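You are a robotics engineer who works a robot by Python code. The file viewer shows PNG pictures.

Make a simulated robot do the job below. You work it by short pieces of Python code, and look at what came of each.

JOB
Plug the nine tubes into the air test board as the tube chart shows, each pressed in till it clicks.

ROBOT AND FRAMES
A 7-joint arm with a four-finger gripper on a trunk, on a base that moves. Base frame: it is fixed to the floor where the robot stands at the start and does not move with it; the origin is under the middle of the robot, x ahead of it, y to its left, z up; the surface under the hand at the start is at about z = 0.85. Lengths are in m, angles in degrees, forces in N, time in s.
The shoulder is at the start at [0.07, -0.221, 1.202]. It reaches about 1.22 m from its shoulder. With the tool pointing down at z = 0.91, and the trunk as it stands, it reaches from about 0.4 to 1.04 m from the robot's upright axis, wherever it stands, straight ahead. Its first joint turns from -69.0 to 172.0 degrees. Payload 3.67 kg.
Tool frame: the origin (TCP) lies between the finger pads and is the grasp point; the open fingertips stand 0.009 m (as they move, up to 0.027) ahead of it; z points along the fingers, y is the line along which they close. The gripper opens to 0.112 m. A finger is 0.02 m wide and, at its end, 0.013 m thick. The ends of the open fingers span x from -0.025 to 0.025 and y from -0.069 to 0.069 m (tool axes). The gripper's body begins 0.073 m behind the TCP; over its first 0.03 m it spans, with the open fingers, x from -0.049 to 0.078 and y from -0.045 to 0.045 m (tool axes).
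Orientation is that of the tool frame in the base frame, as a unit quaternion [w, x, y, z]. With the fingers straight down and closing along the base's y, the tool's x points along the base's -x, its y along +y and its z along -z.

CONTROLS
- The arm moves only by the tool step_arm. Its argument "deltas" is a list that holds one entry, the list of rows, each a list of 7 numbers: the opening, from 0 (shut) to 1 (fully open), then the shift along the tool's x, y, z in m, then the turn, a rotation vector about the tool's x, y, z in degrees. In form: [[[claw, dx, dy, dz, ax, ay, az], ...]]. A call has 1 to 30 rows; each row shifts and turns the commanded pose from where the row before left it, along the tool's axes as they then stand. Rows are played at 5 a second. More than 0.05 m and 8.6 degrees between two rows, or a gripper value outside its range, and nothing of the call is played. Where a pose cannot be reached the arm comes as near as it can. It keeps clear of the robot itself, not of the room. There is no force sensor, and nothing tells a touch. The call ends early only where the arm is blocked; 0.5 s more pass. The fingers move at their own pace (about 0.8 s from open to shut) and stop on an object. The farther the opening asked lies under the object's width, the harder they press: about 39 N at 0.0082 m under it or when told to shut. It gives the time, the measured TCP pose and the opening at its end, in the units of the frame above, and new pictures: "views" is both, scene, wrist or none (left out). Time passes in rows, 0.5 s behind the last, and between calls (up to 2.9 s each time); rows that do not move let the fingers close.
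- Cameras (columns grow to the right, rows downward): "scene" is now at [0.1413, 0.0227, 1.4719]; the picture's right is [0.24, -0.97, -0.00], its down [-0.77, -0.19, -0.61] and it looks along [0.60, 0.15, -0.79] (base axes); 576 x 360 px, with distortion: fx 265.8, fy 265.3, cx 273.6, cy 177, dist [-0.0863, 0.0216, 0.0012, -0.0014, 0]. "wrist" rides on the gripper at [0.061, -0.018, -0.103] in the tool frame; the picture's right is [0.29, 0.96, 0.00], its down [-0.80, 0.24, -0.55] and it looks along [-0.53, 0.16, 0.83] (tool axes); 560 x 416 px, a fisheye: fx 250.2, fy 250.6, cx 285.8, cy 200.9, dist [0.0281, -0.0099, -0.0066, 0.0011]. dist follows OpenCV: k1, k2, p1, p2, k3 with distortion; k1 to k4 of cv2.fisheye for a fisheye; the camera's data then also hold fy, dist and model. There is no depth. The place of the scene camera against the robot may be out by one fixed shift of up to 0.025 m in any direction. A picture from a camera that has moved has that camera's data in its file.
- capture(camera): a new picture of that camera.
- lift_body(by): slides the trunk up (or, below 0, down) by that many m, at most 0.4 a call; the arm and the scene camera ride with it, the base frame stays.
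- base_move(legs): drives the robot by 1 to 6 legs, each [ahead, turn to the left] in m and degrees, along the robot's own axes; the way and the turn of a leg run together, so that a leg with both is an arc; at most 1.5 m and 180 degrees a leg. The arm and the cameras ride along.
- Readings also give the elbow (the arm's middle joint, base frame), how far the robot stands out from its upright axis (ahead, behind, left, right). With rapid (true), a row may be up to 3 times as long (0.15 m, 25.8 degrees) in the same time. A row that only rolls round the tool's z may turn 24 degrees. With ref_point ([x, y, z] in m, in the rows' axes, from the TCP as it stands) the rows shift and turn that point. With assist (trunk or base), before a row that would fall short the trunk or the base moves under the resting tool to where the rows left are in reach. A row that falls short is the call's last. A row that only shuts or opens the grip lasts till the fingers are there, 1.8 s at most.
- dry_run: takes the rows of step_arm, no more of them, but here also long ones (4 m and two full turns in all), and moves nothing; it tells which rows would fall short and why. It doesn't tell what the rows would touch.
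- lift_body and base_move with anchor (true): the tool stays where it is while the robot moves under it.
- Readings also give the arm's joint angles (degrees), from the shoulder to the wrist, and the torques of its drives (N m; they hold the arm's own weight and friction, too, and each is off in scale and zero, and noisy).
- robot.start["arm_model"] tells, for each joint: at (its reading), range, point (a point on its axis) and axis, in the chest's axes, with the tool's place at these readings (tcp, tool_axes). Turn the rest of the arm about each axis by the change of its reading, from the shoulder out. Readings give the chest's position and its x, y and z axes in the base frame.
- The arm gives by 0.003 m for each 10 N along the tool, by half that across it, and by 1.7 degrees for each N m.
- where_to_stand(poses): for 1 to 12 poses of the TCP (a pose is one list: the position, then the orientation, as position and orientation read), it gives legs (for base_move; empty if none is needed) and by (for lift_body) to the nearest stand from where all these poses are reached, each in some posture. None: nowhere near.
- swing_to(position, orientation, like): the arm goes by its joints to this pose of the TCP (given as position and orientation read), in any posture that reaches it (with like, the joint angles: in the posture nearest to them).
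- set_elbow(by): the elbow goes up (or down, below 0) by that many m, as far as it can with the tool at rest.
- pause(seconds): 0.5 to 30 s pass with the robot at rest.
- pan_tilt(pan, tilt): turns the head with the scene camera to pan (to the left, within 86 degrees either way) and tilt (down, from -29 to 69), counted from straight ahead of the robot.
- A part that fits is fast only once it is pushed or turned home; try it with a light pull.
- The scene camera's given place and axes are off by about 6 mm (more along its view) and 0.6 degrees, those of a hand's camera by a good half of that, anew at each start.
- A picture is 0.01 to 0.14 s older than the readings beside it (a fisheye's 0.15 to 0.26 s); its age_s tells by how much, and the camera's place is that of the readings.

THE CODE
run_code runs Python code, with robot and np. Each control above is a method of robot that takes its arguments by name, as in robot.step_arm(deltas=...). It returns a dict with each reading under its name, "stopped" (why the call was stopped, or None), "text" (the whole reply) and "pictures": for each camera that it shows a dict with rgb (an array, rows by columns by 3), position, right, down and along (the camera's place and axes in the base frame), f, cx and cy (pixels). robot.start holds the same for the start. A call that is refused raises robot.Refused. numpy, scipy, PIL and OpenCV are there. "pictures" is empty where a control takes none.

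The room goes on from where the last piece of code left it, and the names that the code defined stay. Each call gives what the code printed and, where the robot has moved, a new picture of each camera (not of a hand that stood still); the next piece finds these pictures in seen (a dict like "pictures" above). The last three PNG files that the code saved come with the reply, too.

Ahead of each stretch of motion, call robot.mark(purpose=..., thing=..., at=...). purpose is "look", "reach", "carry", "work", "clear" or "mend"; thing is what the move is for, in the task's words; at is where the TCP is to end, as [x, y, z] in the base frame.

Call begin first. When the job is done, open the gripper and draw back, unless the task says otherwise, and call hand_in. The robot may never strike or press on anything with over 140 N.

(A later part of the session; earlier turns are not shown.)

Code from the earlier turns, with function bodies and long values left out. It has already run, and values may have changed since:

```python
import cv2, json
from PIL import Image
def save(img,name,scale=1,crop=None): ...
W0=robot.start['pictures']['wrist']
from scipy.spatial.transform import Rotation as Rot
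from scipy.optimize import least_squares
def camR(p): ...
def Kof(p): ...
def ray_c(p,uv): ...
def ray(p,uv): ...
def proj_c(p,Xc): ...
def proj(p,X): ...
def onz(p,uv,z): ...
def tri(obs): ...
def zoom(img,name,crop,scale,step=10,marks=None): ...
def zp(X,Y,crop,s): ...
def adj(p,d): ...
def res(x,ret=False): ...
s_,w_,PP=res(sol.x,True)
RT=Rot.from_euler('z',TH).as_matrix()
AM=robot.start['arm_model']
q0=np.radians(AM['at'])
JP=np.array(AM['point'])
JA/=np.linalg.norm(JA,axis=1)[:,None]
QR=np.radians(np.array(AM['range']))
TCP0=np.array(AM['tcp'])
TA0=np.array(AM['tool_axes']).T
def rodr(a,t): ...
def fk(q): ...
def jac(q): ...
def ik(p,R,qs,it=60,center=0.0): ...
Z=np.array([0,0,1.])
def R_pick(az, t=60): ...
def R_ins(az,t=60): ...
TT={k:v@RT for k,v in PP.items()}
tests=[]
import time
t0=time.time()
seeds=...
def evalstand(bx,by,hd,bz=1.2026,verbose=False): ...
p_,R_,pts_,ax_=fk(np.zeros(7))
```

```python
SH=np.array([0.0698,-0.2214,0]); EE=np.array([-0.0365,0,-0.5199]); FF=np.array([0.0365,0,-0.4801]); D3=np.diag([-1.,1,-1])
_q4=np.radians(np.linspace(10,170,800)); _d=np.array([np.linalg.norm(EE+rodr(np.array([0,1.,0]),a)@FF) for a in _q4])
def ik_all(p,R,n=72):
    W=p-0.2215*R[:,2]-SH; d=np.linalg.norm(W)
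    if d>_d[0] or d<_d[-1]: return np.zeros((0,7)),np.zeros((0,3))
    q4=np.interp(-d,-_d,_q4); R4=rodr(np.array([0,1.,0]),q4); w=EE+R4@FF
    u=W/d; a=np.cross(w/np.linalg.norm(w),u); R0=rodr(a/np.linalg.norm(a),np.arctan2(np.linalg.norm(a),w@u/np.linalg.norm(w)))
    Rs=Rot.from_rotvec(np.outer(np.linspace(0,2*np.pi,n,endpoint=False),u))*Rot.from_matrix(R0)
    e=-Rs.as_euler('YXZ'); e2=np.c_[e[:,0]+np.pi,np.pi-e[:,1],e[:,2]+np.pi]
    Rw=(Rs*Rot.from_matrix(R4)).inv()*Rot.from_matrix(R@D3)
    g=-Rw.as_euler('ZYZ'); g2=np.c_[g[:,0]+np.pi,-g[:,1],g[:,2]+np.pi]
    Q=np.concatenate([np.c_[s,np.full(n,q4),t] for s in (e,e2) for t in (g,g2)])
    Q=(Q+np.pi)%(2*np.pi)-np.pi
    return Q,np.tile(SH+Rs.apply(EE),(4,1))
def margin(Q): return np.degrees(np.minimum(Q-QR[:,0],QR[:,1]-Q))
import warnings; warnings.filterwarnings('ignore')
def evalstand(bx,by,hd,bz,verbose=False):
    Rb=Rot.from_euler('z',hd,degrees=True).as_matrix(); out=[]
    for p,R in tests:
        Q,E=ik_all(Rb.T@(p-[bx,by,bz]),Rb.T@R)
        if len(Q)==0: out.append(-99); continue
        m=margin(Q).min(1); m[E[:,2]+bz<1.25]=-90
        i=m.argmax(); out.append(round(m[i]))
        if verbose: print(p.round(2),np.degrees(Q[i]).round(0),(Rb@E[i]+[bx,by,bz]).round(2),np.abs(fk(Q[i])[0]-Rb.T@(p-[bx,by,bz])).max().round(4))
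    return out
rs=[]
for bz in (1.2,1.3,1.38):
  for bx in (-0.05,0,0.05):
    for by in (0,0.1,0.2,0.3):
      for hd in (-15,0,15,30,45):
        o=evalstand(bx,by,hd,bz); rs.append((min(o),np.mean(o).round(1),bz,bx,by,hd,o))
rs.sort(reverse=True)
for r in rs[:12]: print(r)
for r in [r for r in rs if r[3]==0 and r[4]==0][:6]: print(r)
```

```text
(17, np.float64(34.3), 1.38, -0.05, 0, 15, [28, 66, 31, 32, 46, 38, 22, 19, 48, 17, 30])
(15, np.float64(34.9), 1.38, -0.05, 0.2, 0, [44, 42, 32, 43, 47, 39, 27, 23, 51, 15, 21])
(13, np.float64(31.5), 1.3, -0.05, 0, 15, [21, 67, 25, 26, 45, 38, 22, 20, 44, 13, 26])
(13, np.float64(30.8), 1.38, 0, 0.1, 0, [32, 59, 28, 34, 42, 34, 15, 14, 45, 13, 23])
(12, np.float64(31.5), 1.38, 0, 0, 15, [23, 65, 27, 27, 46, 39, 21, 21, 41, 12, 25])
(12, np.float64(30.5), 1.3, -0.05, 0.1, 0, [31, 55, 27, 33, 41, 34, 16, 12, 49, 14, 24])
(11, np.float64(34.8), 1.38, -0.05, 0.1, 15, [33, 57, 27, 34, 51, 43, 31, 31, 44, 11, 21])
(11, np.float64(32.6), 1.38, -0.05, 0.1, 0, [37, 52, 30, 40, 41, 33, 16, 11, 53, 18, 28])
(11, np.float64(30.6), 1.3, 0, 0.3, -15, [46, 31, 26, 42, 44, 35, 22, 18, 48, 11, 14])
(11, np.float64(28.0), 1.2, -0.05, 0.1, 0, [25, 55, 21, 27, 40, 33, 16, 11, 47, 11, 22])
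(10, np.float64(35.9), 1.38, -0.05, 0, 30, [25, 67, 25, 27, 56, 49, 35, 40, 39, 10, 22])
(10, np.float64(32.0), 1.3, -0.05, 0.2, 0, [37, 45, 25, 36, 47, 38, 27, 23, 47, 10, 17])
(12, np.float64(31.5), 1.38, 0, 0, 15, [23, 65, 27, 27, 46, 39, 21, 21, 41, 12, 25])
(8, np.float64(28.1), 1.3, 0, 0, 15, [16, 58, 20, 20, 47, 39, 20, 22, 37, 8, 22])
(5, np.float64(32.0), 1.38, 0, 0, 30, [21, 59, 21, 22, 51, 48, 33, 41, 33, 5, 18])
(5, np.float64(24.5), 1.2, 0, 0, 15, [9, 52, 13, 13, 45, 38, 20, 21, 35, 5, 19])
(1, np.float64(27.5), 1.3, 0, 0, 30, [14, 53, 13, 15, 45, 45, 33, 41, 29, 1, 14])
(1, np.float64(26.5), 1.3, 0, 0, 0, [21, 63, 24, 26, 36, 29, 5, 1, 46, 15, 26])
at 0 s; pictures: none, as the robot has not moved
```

```python
VIEWS=[]   # (tag, cam, picture, tcp pos, tcp R, reading)
def quatR(o): return Rot.from_quat([o[1],o[2],o[3],o[0]]).as_matrix()
def Rquat(R):
    q=Rot.from_matrix(R).as_quat(); return [float(q[3]),float(q[0]),float(q[1]),float(q[2])]
ST={}
def upd(r):
    ST['r']=r; ST['p']=np.array(r['position']); ST['R']=quatR(r['orientation']); ST['w']=r['gripper_width']; return r
def snap(cam,tag,n=4):
    ps=[robot.capture(camera=cam)['pictures'][cam] for i in range(n)]
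    p=dict(ps[-1]); p['rgb']=np.mean([q['rgb'].astype(np.float32) for q in ps],0).round().astype(np.uint8)
    p['tp']=ST['p'].copy(); p['tR']=ST['R'].copy(); p['w']=ST['w']; p['tag']=tag; p['cam']=cam
    VIEWS.append(p); return p
upd(robot.start); W0a=snap('wrist','start'); S0a=snap('scene','start')
print(np.abs(W0a['rgb'].astype(int)-W0['rgb']).mean(), W0a['position'],W0['position'])
robot.mark(purpose='reach',thing='red tube',at=[0.32,0.49,1.15])
r=upd(robot.base_move(legs=[[-0.06,45]])); print(r['text'])
S1=snap('scene','turned'); W1=snap('wrist','turned')
r=upd(robot.lift_body(by=0.17,anchor=True)); print(r['text'])
```

```text
1.5339915293040294 [0.5681 0.0795 1.2567] [0.5681 0.0795 1.2567]
time_s: 3.0
position: [0.3176, 0.4954, 1.1532]
orientation: [0.0, -0.387, 0.922, -0.001]
gripper_width: 0.1122
joint angles: [158.5, -13.2, 26.4, 105.2, 2.1, -49.8, 27.9]
joint torques: [29.99, 15.69, -0.64, -15.61, 0.02, -0.3, -0.01]
elbow: [0.2058, 0.1197, 1.6584]
trunk travel left (down, up): [-0.65, 0.19]
robot x, y, heading: [-0.0521, -0.0202, 45.3]
stands out: [0.698, 0.28, 0.3, 0.302]
chest position: [-0.0538, -0.0224, 1.2027]
chest axes: [[0.7012, 0.713, -0.0003], [-0.713, 0.7012, 0.0003], [0.0004, 0.0, 1.0]]
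head pan, tilt: [14.0, 52.1]
time_s: 4.1
position: [0.3177, 0.4958, 1.1529]
orientation: [-0.001, -0.387, 0.922, -0.001]
gripper_width: 0.1122
joint angles: [156.0, -14.4, 25.9, 106.5, 2.2, -45.9, 27.9]
joint torques: [31.24, 15.8, -1.57, -13.55, 0.1, -0.21, 0.11]
elbow: [0.2131, 0.1398, 1.6801]
out of reach, approached as far as the arm can: row 1
trunk travel left (down, up): [-0.688, 0.152]
robot x, y, heading: [-0.0521, -0.0202, 45.3]
stands out: [0.699, 0.28, 0.3, 0.303]
chest position: [-0.0542, -0.0222, 1.2403]
chest axes: [[0.7012, 0.7129, -0.0002], [-0.7129, 0.7012, 0.0], [0.0002, 0.0001, 1.0]]
head pan, tilt: [14.0, 52.1]
at 4 s; pictures: scene, wrist
```

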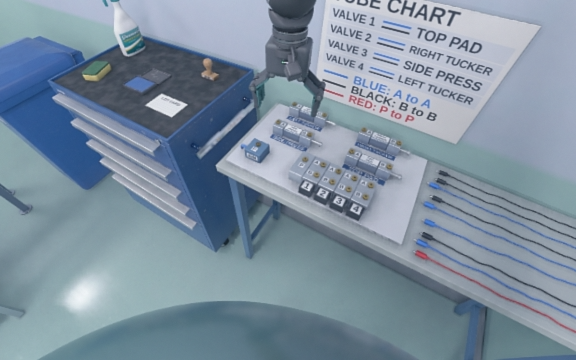

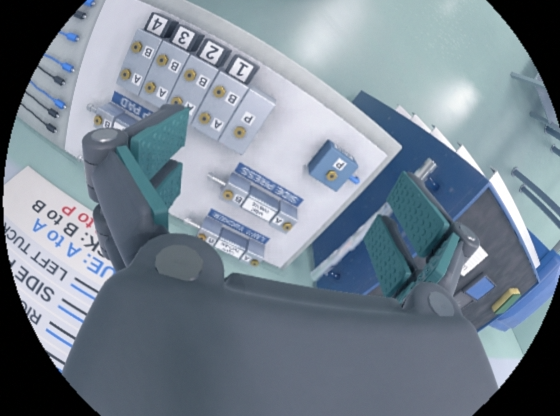

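```python
def T2B(p): return RT@np.array(p,float)
def rows_from(p,R,poses):
    rows=[]
    for g,p2,R2 in poses:
        rows.append([float(g)]+[float(v) for v in R.T@(p2-p)]+[float(v) for v in np.degrees(Rot.from_matrix(R.T@R2).as_rotvec())]); p,R=p2,R2
    return rows
def dry(poses):
    return robot.dry_run(deltas=[rows_from(ST['p'],ST['R'],[(0.3,T2B(p),RT@R) for p,R in poses])])
print(ST['p']@RT)
r=dry([(np.array([0.55,0.0,1.05]),R_ins(135,80)),(np.array([0.5,-0.17,0.95]),R_pick(90)),(np.array([0.5,-0.15,0.88]),R_pick(90))]); print(r)
for k in ('AIR','LA','SA','RB','4B','1B','P'):
    r=dry([(TT[k]+[-0.02,0,0.06],R_ins(180))]); print(k,r['text'])
```

```text
[0.51330529 0.288563   1.1529    ]
{'stopped': None, 'text': 'every row is in reach', 'every row is in reach': '', 'pictures': {}}
AIR every row is in reach
LA every row is in reach
SA every row is in reach
RB every row is in reach
4B every row is in reach
1B every row is in reach
P every row is in reach
at 4 s; pictures: scene, wrist
```

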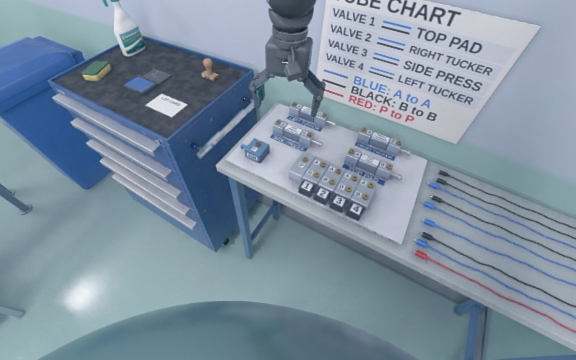

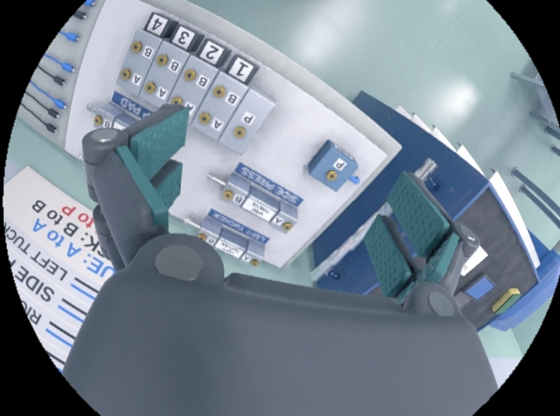

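```python
def cyc(Xl,k1,X2,Y2,k2):
    up=np.array([0,0,.1])
    a=np.array([Xl,-0.15,0.88]); b=TT[k1]+[-0.02,0,0.06]; c=np.array([X2,Y2,0.88]); d=TT[k2]+[-0.02,0,0.06]
    return [(a+up,R_pick(90)),(a,R_pick(90)),(a+up,R_pick(90,30)),(b+up/2,R_ins(180)),(b,R_ins(180)),(b+up,R_ins(180)),(c+up,R_pick(270)),(c,R_pick(270)),(c+up,R_pick(270,30)),(d+up/2,R_ins(180)),(d,R_ins(180))]
for args in [(0.5,'P',0.53,-0.17,'AIR'),(0.53,'4A',0.56,-0.38,'LA'),(0.56,'4B',0.56,-0.38,'LB'),(0.83,'RB',0.82,-0.42,'2B'),(0.75,'RA',0.79,-0.29,'2A')]:
    try: print(args,dry(cyc(*args))['text'])
    except Exception as e: print(e)
robot.mark(purpose='look',thing='air test board and tubes',at=ST['p'].tolist())
r=upd(robot.pan_tilt(pan=-15,tilt=52)); print(r['text'])
S2=snap('scene','panned'); W2=snap('wrist','lifted')
zoom(W2['rgb'],'b.png',(20,0,400,290),4,20)
zoom(S2['rgb'],'a.png',(110,80,510,280),4,20)
```

```text
(0.5, 'P', 0.53, -0.17, 'AIR') every row is in reach
(0.53, '4A', 0.56, -0.38, 'LA') every row is in reach
(0.56, '4B', 0.56, -0.38, 'LB') every row is in reach
(0.83, 'RB', 0.82, -0.42, '2B') every row is in reach
(0.75, 'RA', 0.79, -0.29, '2A') every row is in reach
time_s: 5.4
position: [0.3176, 0.4956, 1.1534]
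orientation: [0.0, -0.387, 0.922, -0.001]
gripper_width: 0.1122
joint angles: [156.1, -14.4, 26.0, 106.5, 2.2, -46.0, 27.9]
joint torques: [30.48, 16.16, -1.5, -13.46, 0.16, -0.27, 0.11]
elbow: [0.2134, 0.1376, 1.6846]
trunk travel left (down, up): [-0.688, 0.152]
robot x, y, heading: [-0.0521, -0.0202, 45.3]
stands out: [0.698, 0.28, 0.3, 0.303]
chest position: [-0.0541, -0.0223, 1.2398]
chest axes: [[0.7012, 0.7129, -0.0002], [-0.7129, 0.7012, 0.0001], [0.0002, 0.0, 1.0]]
head pan, tilt: [-15.0, 52.1]
at 5 s; pictures: scene, wrist, b.png, a.png
```

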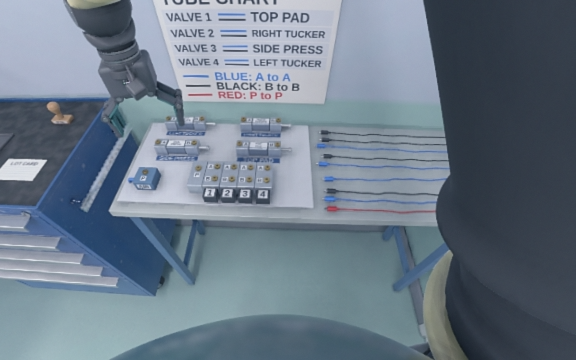

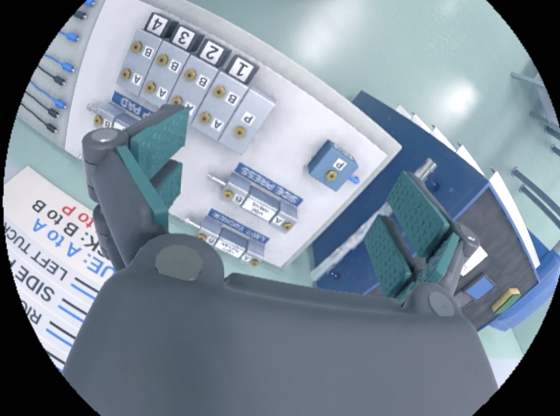

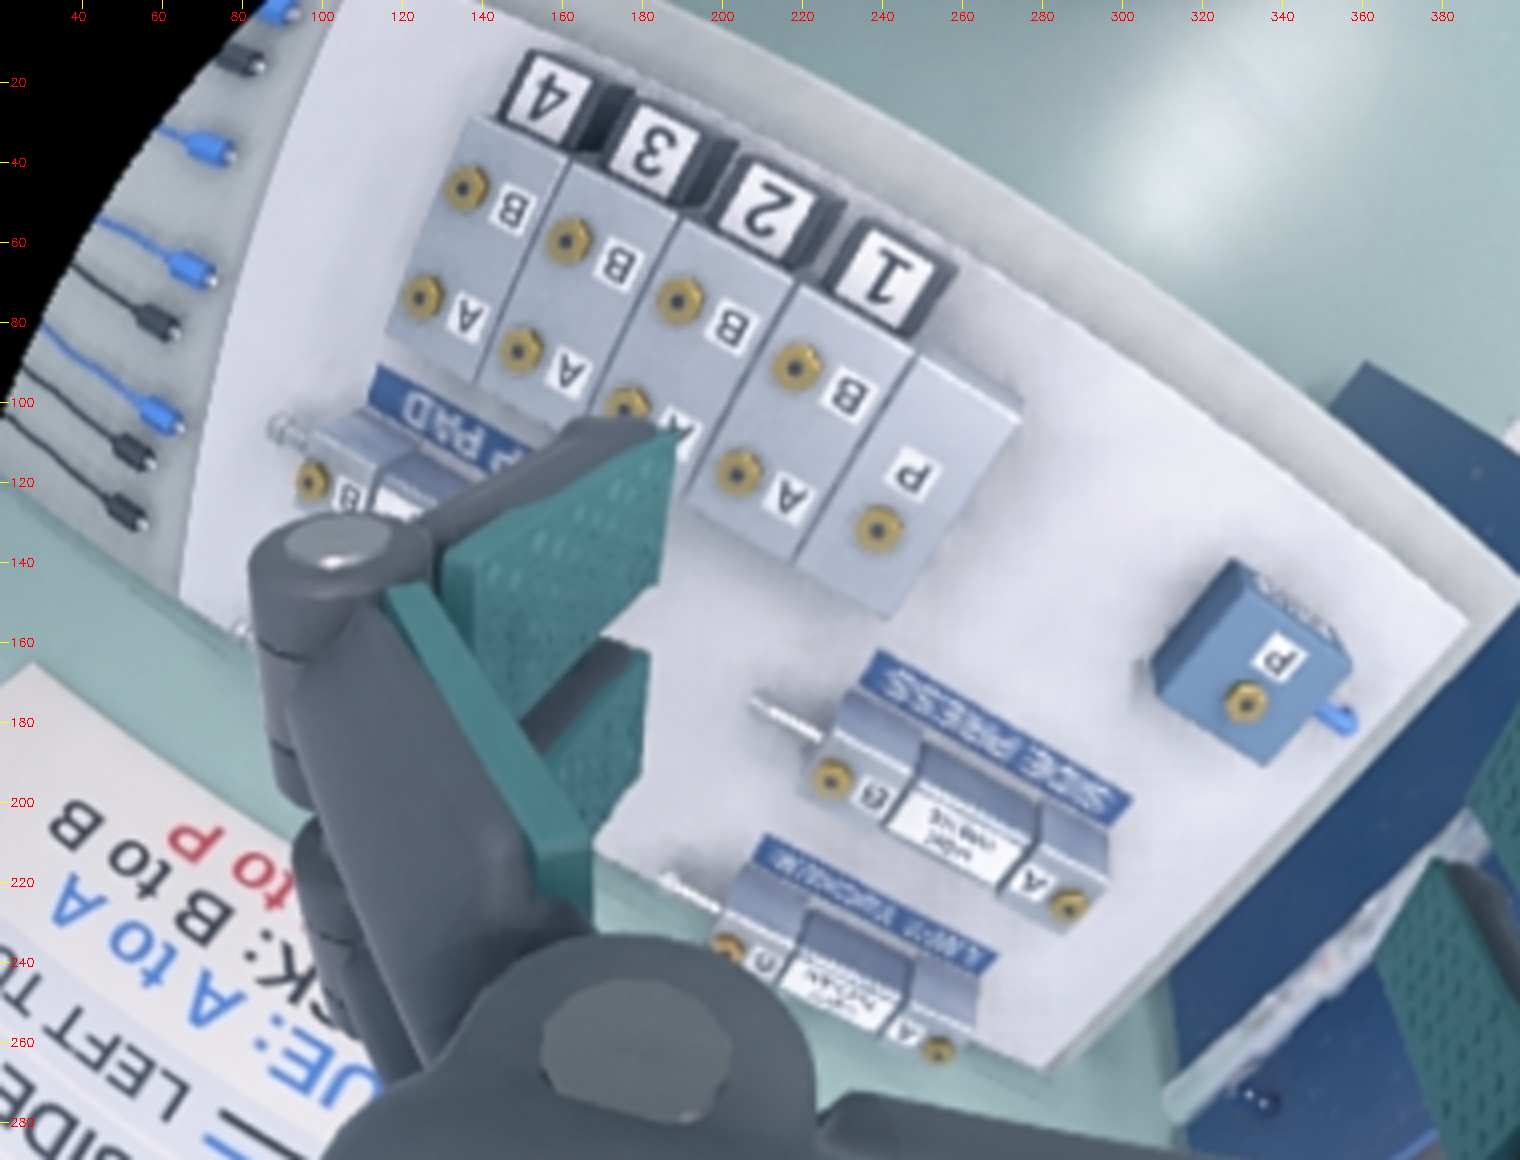

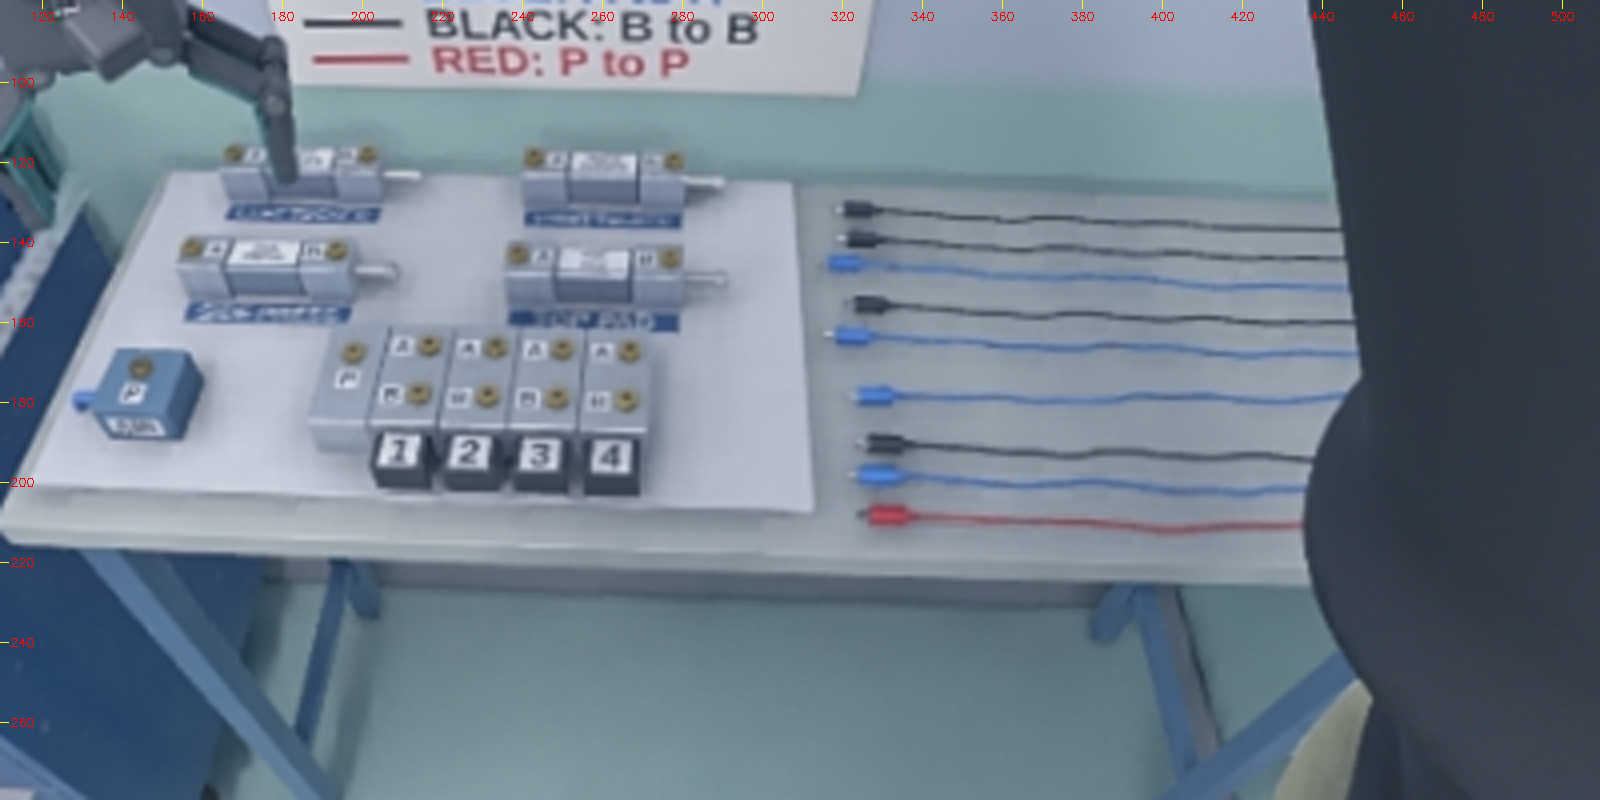

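```python
from scipy.spatial.transform import Slerp, RotationSpline
from scipy.interpolate import PchipInterpolator, CubicSpline
WMAX=0.1122
CMD={'p':ST['p'].copy(),'R':ST['R'].copy(),'g':1.0}
LOG=[]
def tp(): return ST['p']@RT
def tR(): return RT.T@ST['R']
def plan(way,vs=0.042,va=7.8,ease=True,gspan=(0,1),g=None):
    """way: list of (pos,R) in bench axes; smooth path from the commanded pose"""
    P=[CMD['p']]+[T2B(p) for p,R in way]; Rs=[CMD['R']]+[RT@R for p,R in way]
    d=[max(np.linalg.norm(P[i+1]-P[i])/vs,np.degrees(Rot.from_matrix(Rs[i].T@Rs[i+1]).magnitude())/va,1e-3) for i in range(len(way))]
    s=np.r_[0,np.cumsum(d)]
    if len(way)>1:
        Pt=np.array(P)@RT; f0=PchipInterpolator(s,Pt); fp=lambda u:f0(u)@RT.T
    else: fp=lambda u:np.array(P[0])+np.outer(u/s[-1],P[1]-P[0])
    fr=Slerp(s,Rot.from_matrix(np.array(Rs)))
    u=np.linspace(0,s[-1],400); pp=fp(u); rr=fr(u)
    ds=np.maximum(np.linalg.norm(np.diff(pp,axis=0),axis=1)/vs,np.degrees((rr[:-1].inv()*rr[1:]).magnitude())/va)+1e-9
    L=np.r_[0,np.cumsum(ds)]
    n=max(1,int(np.ceil(L[-1]+(1.0 if ease else 0)-1e-6)))
    w=np.ones(n)
    if ease and n>=3: w[0]=w[-1]=0.5
    fr_=np.cumsum(w)/w.sum(); uu=np.clip(np.interp(fr_*L[-1],L,u),0,s[-1])
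    g1=CMD['g'] if g is None else g
    gs=CMD['g']+(g1-CMD['g'])*np.clip((fr_-gspan[0])/max(gspan[1]-gspan[0],1e-6),0,1)
    return [(float(np.clip(a,0,1)),b,c) for a,b,c in zip(gs,fp(uu),fr(uu).as_matrix())]
def play(poses,verbose=True):
    for i in range(0,len(poses),30):
        ch=poses[i:i+30]
        r=upd(robot.step_arm(deltas=[rows_from(CMD['p'],CMD['R'],ch)]))
        CMD['g'],CMD['p'],CMD['R']=ch[-1][0],ch[-1][1].copy(),ch[-1][2].copy()
        e=(ST['p']-CMD['p'])@RT; ea=np.degrees(Rot.from_matrix(ST['R']@CMD['R'].T).as_rotvec())@RT
        LOG.append((r['time_s'],CMD['p']@RT,tp(),ea,r['joint angles'],r['joint torques'],ST['w']))
        odd=[l for l in r['text'].split('\n') if not l.startswith(('time_s','position','orientation','gripper_w','joint','elbow','trunk tr','robot x','stands','chest','head'))]
        if verbose: print('t',r['time_s'],'rows',len(ch),'tcp',tp().round(4),'err mm',(e*1e3).round(1),'deg',ea.round(2),'w',ST['w'],'q',r['joint angles'],'chest z',r['chest position'][2],r['stopped'] or '',odd or '')
        if r['stopped'] or odd: 
            print('!!! STOP',r['text']); raise RuntimeError('stopped')
    return r
def go(way,**k): return play(plan(way,**k))
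def mark(purpose,thing,p): robot.mark(purpose=purpose,thing=thing,at=[round(float(v),4) for v in T2B(p)])
mark('reach','red tube',[0.497,-0.20,0.93])
go([(np.array([0.57,0.14,1.04]),R_pick(160,12))],g=0.75)
W3=snap('wrist','way1')
go([(np.array([0.54,-0.06,1.0]),R_pick(120,36))],g=0.5)
W4=snap('wrist','way2')
save(W3['rgb'],'a.png',3); save(W4['rgb'],'b.png',3)
```

```text
t 7.3 rows 7 tcp [0.5691 0.1394 1.0406] err mm [-0.9 -0.6  0.6] deg [ 0.3   0.08 -0.19] w 0.0832 q [144.3, -2.3, 13.6, 112.3, 5.3, -40.0, 46.2] chest z 1.2404  
t 9.6 rows 7 tcp [ 0.5378 -0.062   0.9996] err mm [-2.2 -2.  -0.4] deg [ 0.4   0.12 -0.06] w 0.0556 q [145.7, 28.8, -2.2, 124.5, 16.3, -36.1, 47.2] chest z 1.24
at 10 s; pictures: scene, wrist, a.png, b.png
```

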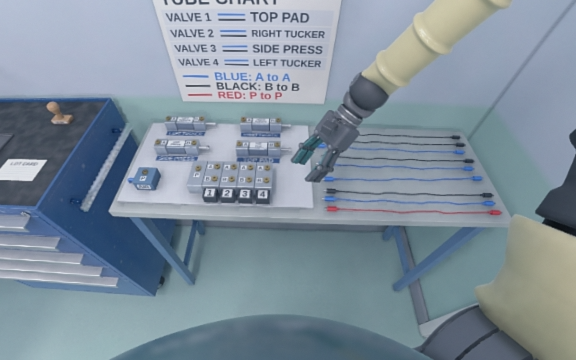

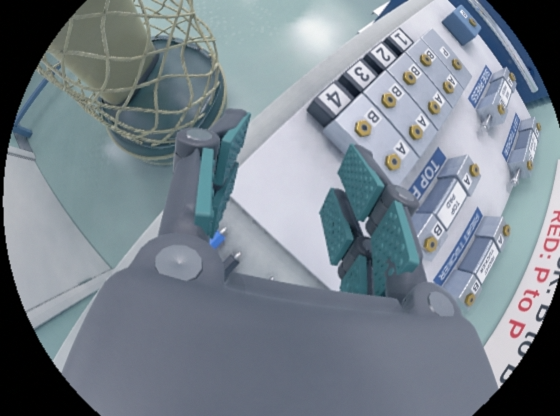

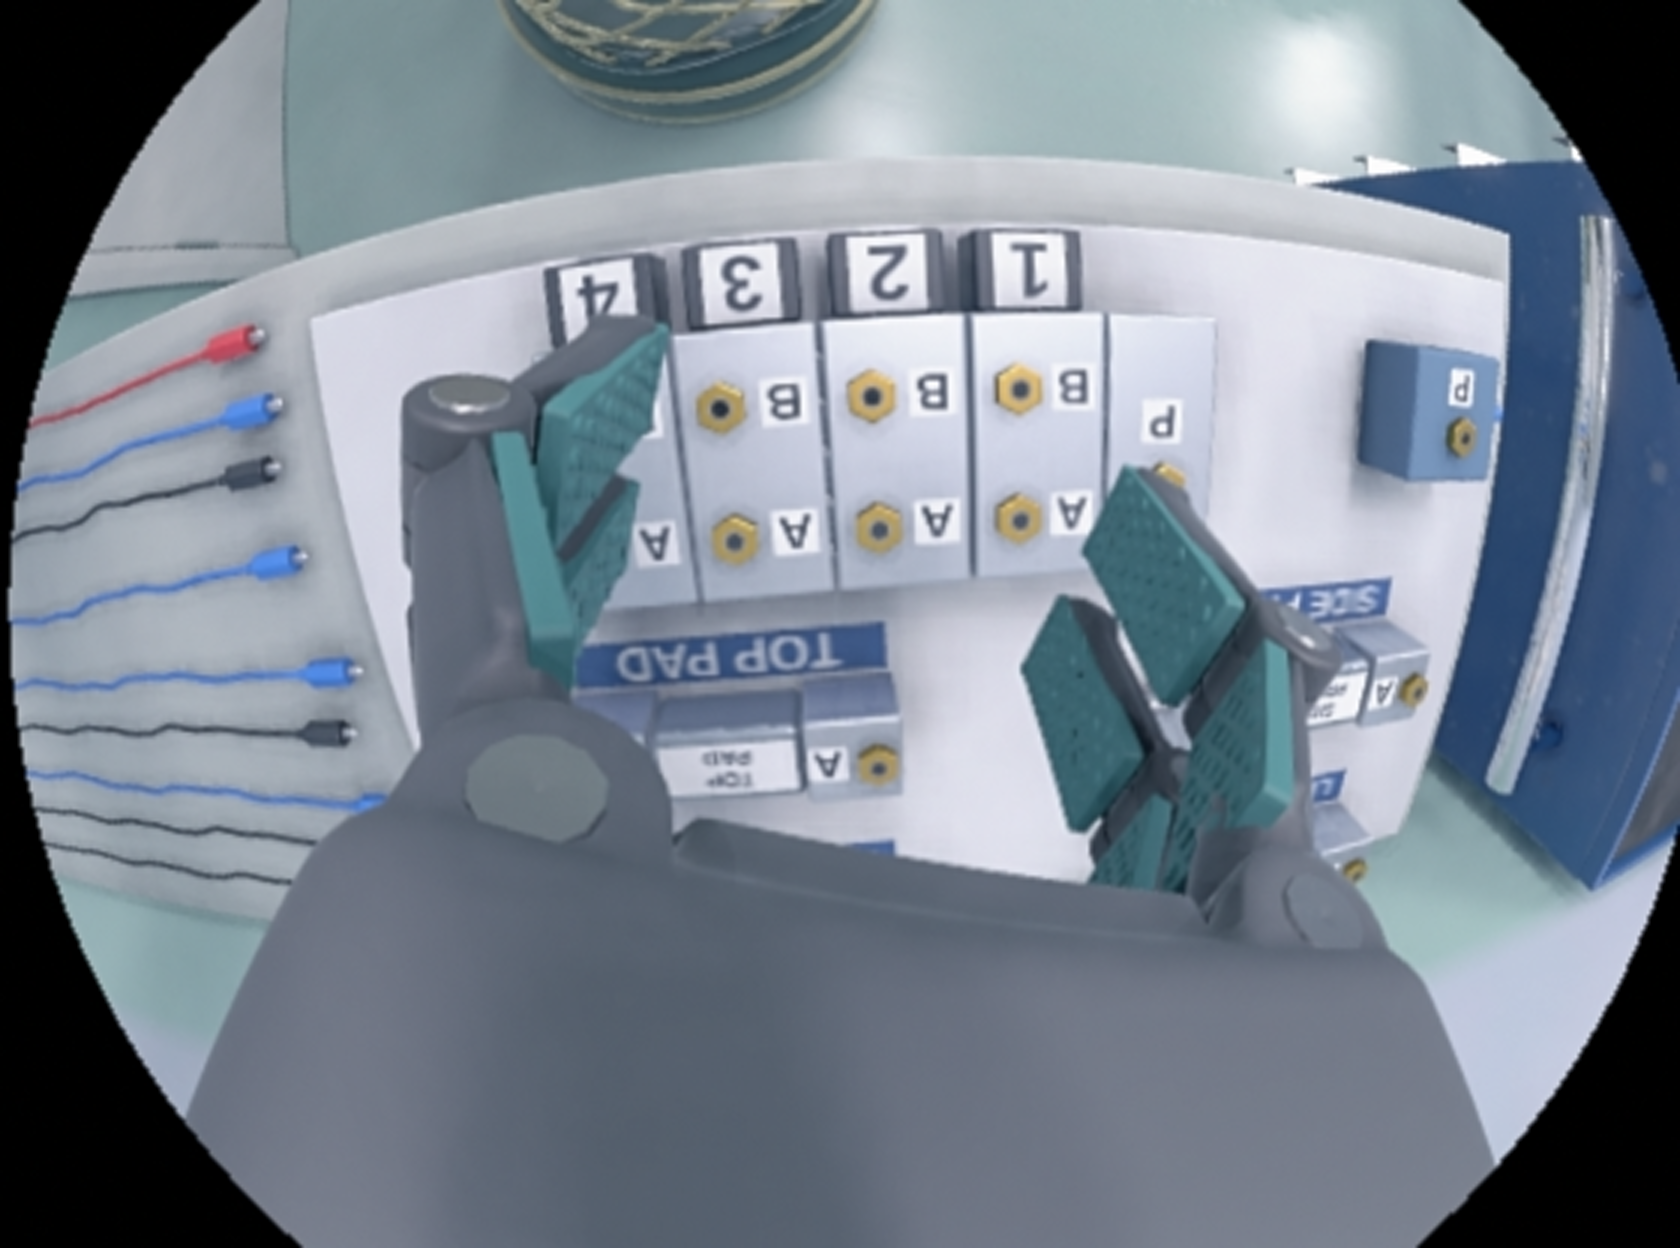

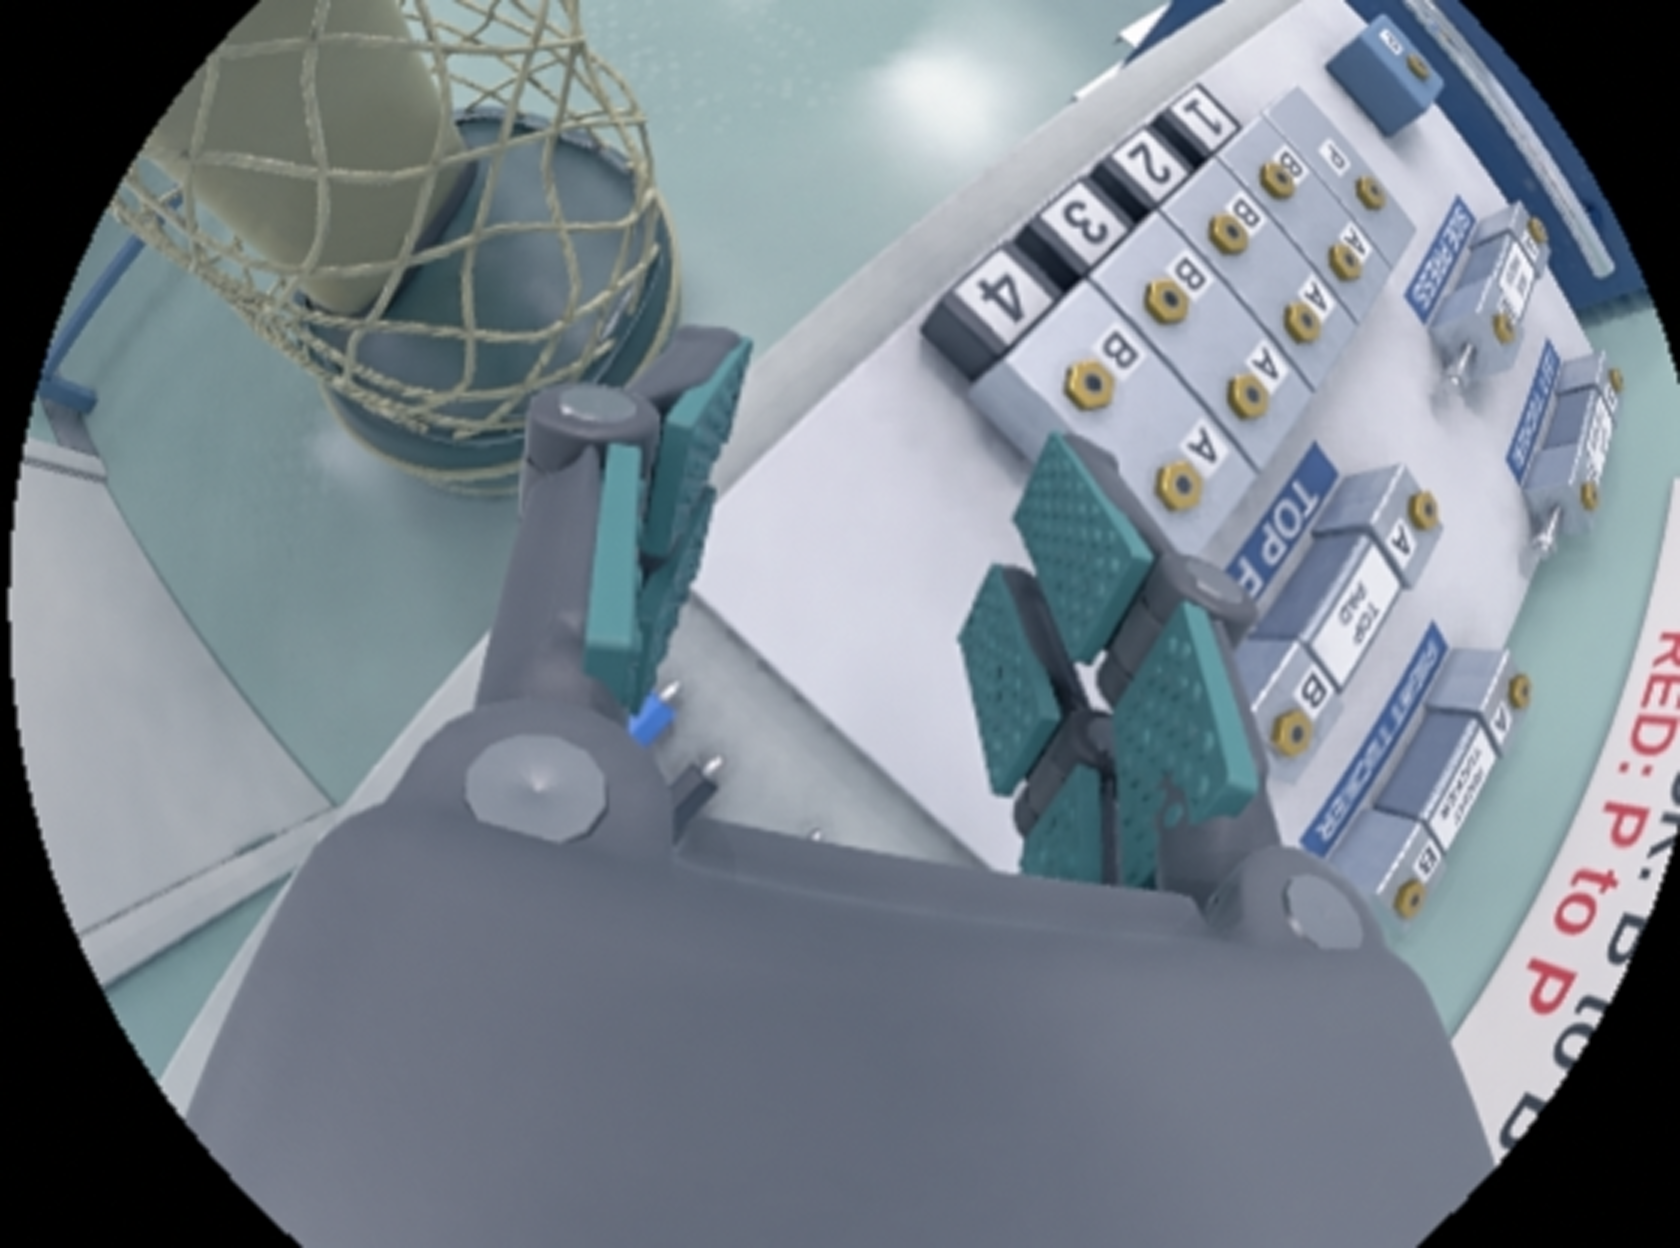

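```python
PORTS=['1A','2A','3A','4A','1B','2B','3B','4B','P','TA','TB','RA','RB','SA','SB','LA','LB','AIR']
PT={k:TT[k].copy() for k in PORTS}
from scipy import ndimage as ndi
def rect(p,C,half=0.016,res=0.00025,axes=None,order=3):
    """top view of the plane through C (bench axes); picture: right=-Y, up=+X"""
    n=int(round(half/res)); g=(np.arange(-n,n+1))*res
    e1,e2=(np.array([0,-1.,0]),np.array([-1.,0,0])) if axes is None else axes
    X=C+g[None,:,None]*e1+g[:,None,None]*e2
    uv=proj(p,X.reshape(-1,3)@RT.T).reshape(len(g),len(g),2).astype(np.float32)
    return cv2.remap(p['rgb'],uv[...,0],uv[...,1],cv2.INTER_CUBIC),uv
def tile(ims,cols,labels=None):
    h,w=ims[0].shape[:2]; rows=(len(ims)+cols-1)//cols; out=np.zeros((rows*(h+2),cols*(w+2),3),np.uint8)
    for i,a in enumerate(ims):
        a=a.copy()
        if labels: cv2.putText(a,labels[i],(2,12),0,0.45,(255,0,0),1)
        out[i//cols*(h+2):i//cols*(h+2)+h,i%cols*(w+2):i%cols*(w+2)+w]=a
    return out
ims=[];lab=[]
for nm,p in (('0',W0a),('2',W2),('3',W3),('4',W4)):
    for k in PORTS:
        a,_=rect(p,PT[k],0.02); a=a.copy(); cv2.drawMarker(a,(80,80),(255,0,255),0,9,1); ims.append(a); lab.append(nm+k)
Image.fromarray(tile(ims,9,lab)).save('a.png')
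for p in (W0a,W1,W2,W3,W4): print((p['tR'].T@(p['position']-p['tp'])).round(4),Rot.from_matrix(p['tR'].T@camR(p)).as_rotvec(degrees=True).round(2))
```

```text
[ 0.0617 -0.018  -0.1029] [-28.94 -21.56  71.01]
[ 0.0604 -0.0201 -0.1022] [-28.88 -21.4   71.18]
[ 0.0605 -0.02   -0.1021] [-28.89 -21.43  71.17]
[ 0.06   -0.0178 -0.103 ] [-28.79 -21.54  70.84]
[ 0.0616 -0.0158 -0.1031] [-28.99 -21.43  70.93]
at 10 s; pictures: a.png
```

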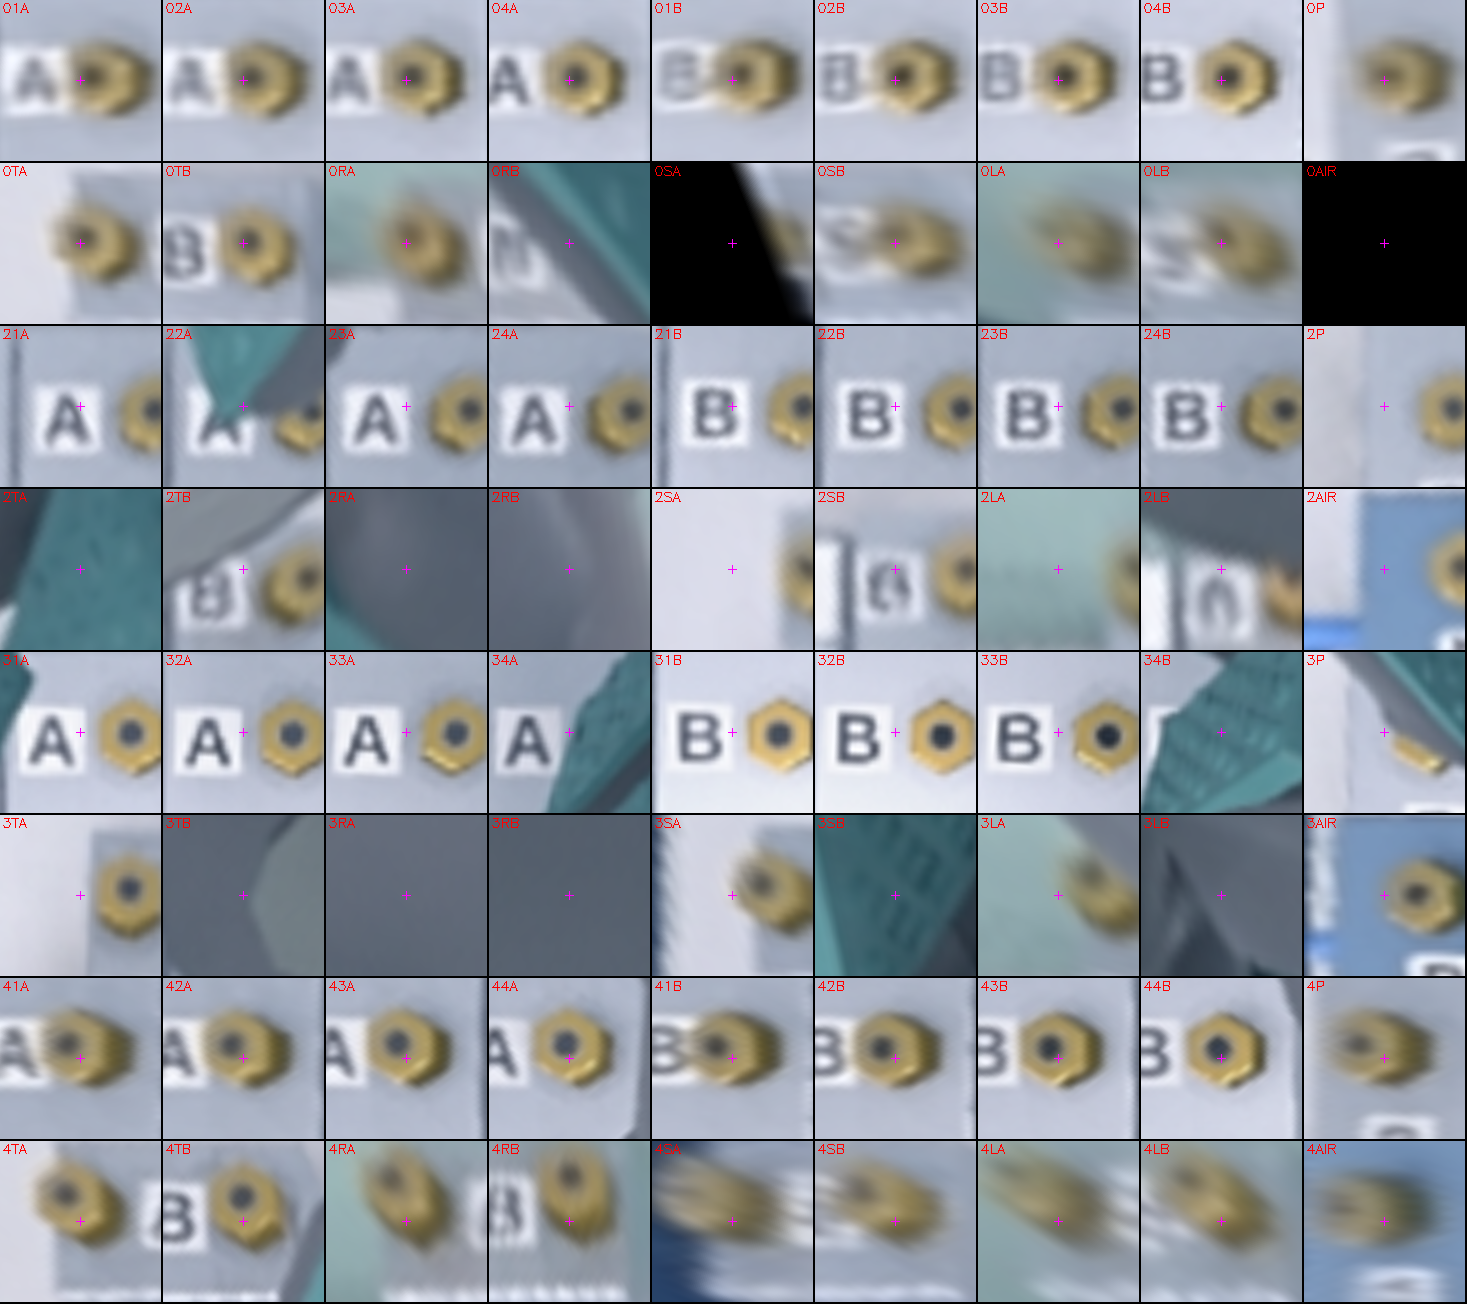

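```python
M0=np.array([0.061,-0.018,-0.103]); RM0=np.array([[0.29,0.96,0],[-0.80,0.24,-0.55],[-0.53,0.16,0.83]]).T
RM0=(Rot.from_matrix(np.array([p['tR'].T@camR(p) for p in (W0a,W1,W3,W4)])).mean()).as_matrix(); print(RM0.T.round(4))
def camtool(p):
    R=camR(p)@RM0.T; return p['position']-R@M0,R
p2,R2=camtool(W2)
for p,l in ((W3,LOG[0]),(W4,LOG[1])):
    a,R=camtool(p); print('tcp reading err',((p['tp']@RT-l[1])*1e3).round(1),' cam-derived err',(((a-p2+W2['tp'])@RT-l[1])*1e3).round(1))
def find_hole(p,C,search=0.006):
    res=0.00025; a,uv=rect(p,C,0.022,res); f=a.astype(np.float32)
    yel=(f[...,0]+f[...,1])/2-f[...,2]; lum=f[...,0]
    n=a.shape[0]//2; yy,xx=np.mgrid[-32:33,-32:33]*res; rr=np.hypot(xx,yy)
    kin=(rr<0.0026).astype(np.float32); kout=((rr>0.004)&(rr<0.0068)).astype(np.float32); kin/=kin.sum(); kout/=kout.sum()
    sc=cv2.filter2D(yel+0.5*lum,-1,kout-kin); yo=cv2.filter2D(yel,-1,kout)
    Y,X=np.mgrid[-n:n+1,-n:n+1]*res; s2=np.where((np.hypot(X,Y)<search)&(yo>12),sc,-1e9)
    i,j=np.unravel_index(s2.argmax(),s2.shape)
    if s2[i,j]<0: return None
    di=0.5*(sc[i-1,j]-sc[i+1,j])/(sc[i-1,j]-2*sc[i,j]+sc[i+1,j]); dj=0.5*(sc[i,j-1]-sc[i,j+1])/(sc[i,j-1]-2*sc[i,j]+sc[i,j+1])
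    Xp=C+np.array([-(i+di-n)*res,-(j+dj-n)*res,0])
    return proj(p,T2B(Xp))[0],float(sc[i,j]),Xp
OBS={}  # id(view)-> dict
def detect(p,keys,off=(0,0,0),search=0.008,name='a.png',pc=None):
    ims=[];lab=[];o={}
    for k in keys:
        h=find_hole(pc or p,PT[k]+np.array(off),search)
        if h is None: continue
        o[k]=h[0]; a,_=rect(pc or p,h[2],0.014,0.0002); a=a.copy(); cv2.circle(a,(70,70),16,(255,0,255),1); ims.append(a); lab.append('%s %.0f'%(k,h[1]))
    p['obs']=o; return ims,lab
I=[];L=[]
for p,keys,off in ((W0a,['1A','2A','3A','4A','1B','2B','3B','4B','TA','TB'],(0,0,0)),(W2,['1A','3A','4A','1B','2B','3B','4B','P','SB','SA','AIR','TB','LA'],(0,-0.016,0)),(W3,['1A','2A','3A','1B','2B','3B','TA','AIR','SA'],(0,-0.011,0)),(W4,['1A','2A','3A','4A','1B','2B','3B','4B','P','TA','TB','RA','RB'],(0.005,0.003,0))):
    a,b=detect(p,keys,off); I+=a; L+=b
Image.fromarray(tile(I,10,L)).save('a.png')
```

```text
[[ 2.885e-01  9.575e-01  2.000e-04]
 [-7.969e-01  2.402e-01 -5.543e-01]
 [-5.308e-01  1.598e-01  8.323e-01]]
tcp reading err [-0.9 -0.6  0.6]  cam-derived err [-1.   0.9  1.3]
tcp reading err [-2.2 -2.  -0.4]  cam-derived err [-1.3  1.4  1. ]
at 10 s; pictures: a.png
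```

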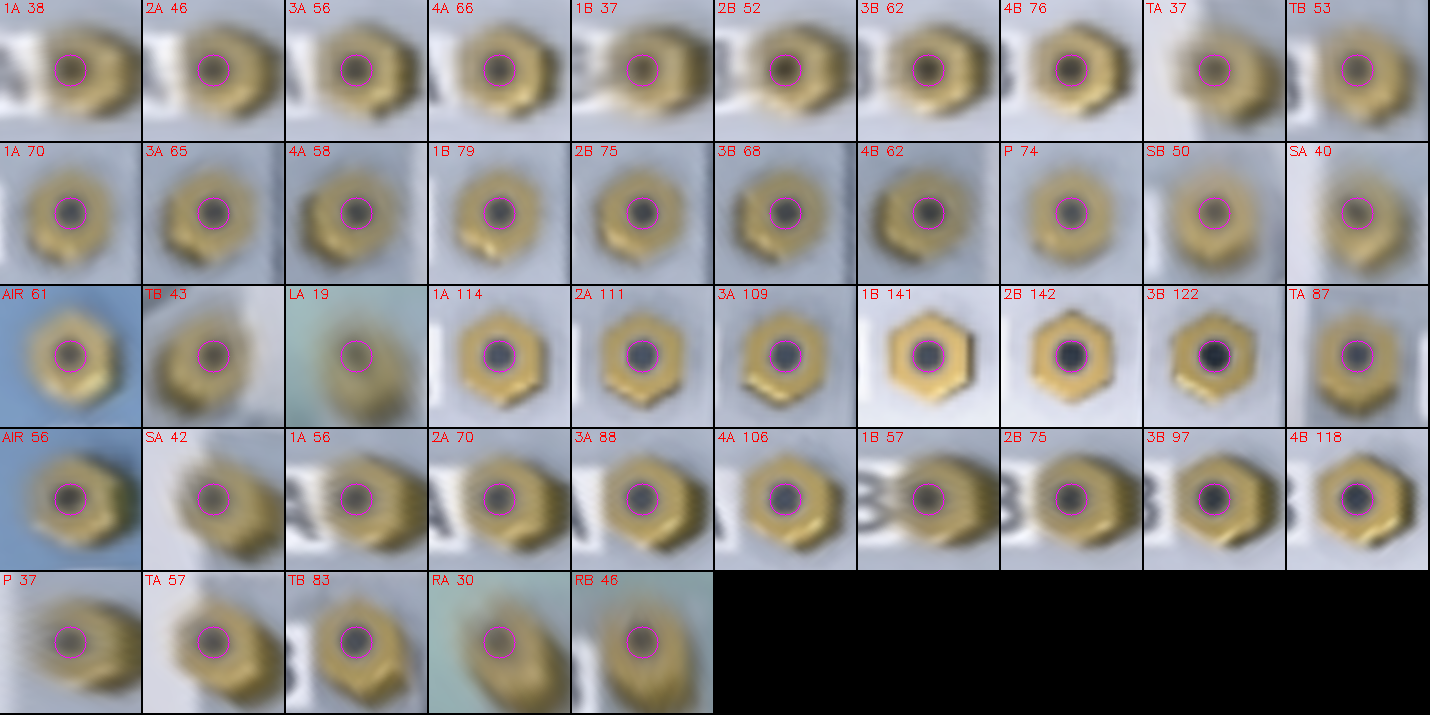

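```python
def layout(b):
    th,XA,XB,Y4,pit,XP,YP,Xn,Xf,YT,dab,YS,Xa,Ya,zv,zc,za=b; o={}
    for i in range(4):
        o['%dA'%(4-i)]=[XA,Y4+i*pit,zv]; o['%dB'%(4-i)]=[XB,Y4+i*pit,zv]
    o['P']=[XP,YP,zv]; o['AIR']=[Xa,Ya,za]
    for n,X,Y in (('T',Xn,YT),('R',Xf,YT),('S',Xn,YS),('L',Xf,YS)):
        o[n+'B']=[X,Y,zc]; o[n+'A']=[X,Y+dab,zc]
    Rz=rodr(Z,th); c=np.array([0.65,0.2,0]); return {k:Rz@(np.array(v)-c)+c for k,v in o.items()}
BA={'b':np.array([0,.606,.559,.055,.052,.597,.27,.707,.83,.03,.126,.31,.576,.43,.9,.9,.9]),'m':np.zeros(6)}
def corr(p,m=None,d=None):
    m=BA['m'] if m is None else m
    q=dict(p); Rc=camR(p); Rt=Rc@RM0.T
    pos=p['position']+Rt@m[:3]; R=Rt@Rot.from_rotvec(m[3:]).as_matrix()@RM0
    if d is not None: pos=pos+d[:3]; R=Rot.from_rotvec(d[3:]).as_matrix()@R
    q['position']=pos; q['right'],q['down'],q['along']=R.T; return q
def bundle(sp=0.0004,sa=0.08,verbose=True):
    vs=[p for p in VIEWS if p['cam']=='wrist' and p.get('obs')]
    def f(x):
        b=x[:17]; m=x[17:23]; Lo=layout(b); r=[m[:3]/0.003,m[3:]/np.radians(.3)]
        for i,p in enumerate(vs):
            d=x[23+6*i:29+6*i]; k=10 if p['tag']=='start' else 1
            r+=[d[:3]/(sp*np.array([k,k,1])),d[3:]/np.radians(sa*np.array([1,1,k]))]
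            q=corr(p,m,d); ks=list(p['obs'])
            r.append(((proj(q,np.array([Lo[k] for k in ks])@RT.T)-np.array([p['obs'][k] for k in ks]))/0.2).ravel())
        return np.concatenate(r)
    x0=np.r_[BA['b'],BA['m'],np.concatenate([p.get('d',np.zeros(6)) for p in vs])]
    s=least_squares(f,x0,loss='soft_l1',f_scale=2,x_scale=1e-3); x=s.x
    BA['b']=x[:17]; BA['m']=x[17:23]; PT.update(layout(x[:17])); sd=np.sqrt(np.diag(np.linalg.pinv(s.jac.T@s.jac)))
    for i,p in enumerate(vs): p['d']=x[23+6*i:29+6*i]
    if verbose:
        print('cost',s.cost,'n',len(s.fun)); print('b',x[:17].round(4),'\nsd',(sd[:17]*1e3).round(1)); print('m',(x[17:20]*1e3).round(1),np.degrees(x[20:23]).round(2),'sd',(sd[17:20]*1e3).round(1),np.degrees(sd[20:23]).round(2))
        for p in vs[-8:]:
            ks=list(p['obs']); e=proj(corr(p,None,p['d']),np.array([PT[k] for k in ks])@RT.T)-np.array([p['obs'][k] for k in ks])
            print(p['tag'],(p['d'][:3]@RT*1e3).round(1),np.degrees(p['d'][3:]@RT).round(2),'rms',np.sqrt((e**2).mean()).round(2),'max',ks[np.abs(e).max(1).argmax()],np.abs(e).max().round(2))
bundle()
zoom(W3['rgb'],'a.png',(0,90,140,290),7,10)
zoom(W4['rgb'],'b.png',(160,90,440,310),6,10)
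```

```text
cost 5.020529573158326 n 120
b [0.0038 0.6025 0.5571 0.0525 0.0494 0.5936 0.256  0.6991 0.8176 0.0257
 0.1204 0.292  0.5738 0.4115 0.9094 0.9098 0.9097] 
sd [3.3 2.2 1.9 1.6 0.3 2.1 2.1 2.8 3.6 1.6 0.8 2.2 1.9 2.8 2.7 2.7 2.7]
m [-1.1 -1.1 -0.7] [ 0.24 -0.08 -0.29] sd [1.6 1.6 2.4] [0.08 0.12 0.17]
start [ 0.5  4.9 -0.1] [-0.02  0.01  0.06] rms 0.03 max 1A 0.08
lifted [-0.1 -0.1  0.1] [-0.03  0.02  0.04] rms 0.05 max LA 0.13
way1 [ 0.3  0.2 -0.2] [ 0.01 -0.03  0.  ] rms 0.06 max 3A 0.11
way2 [-0.2 -0.1  0.1] [-0.01  0.01 -0.03] rms 0.04 max 4B 0.09
at 10 s; pictures: a.png, b.png
```

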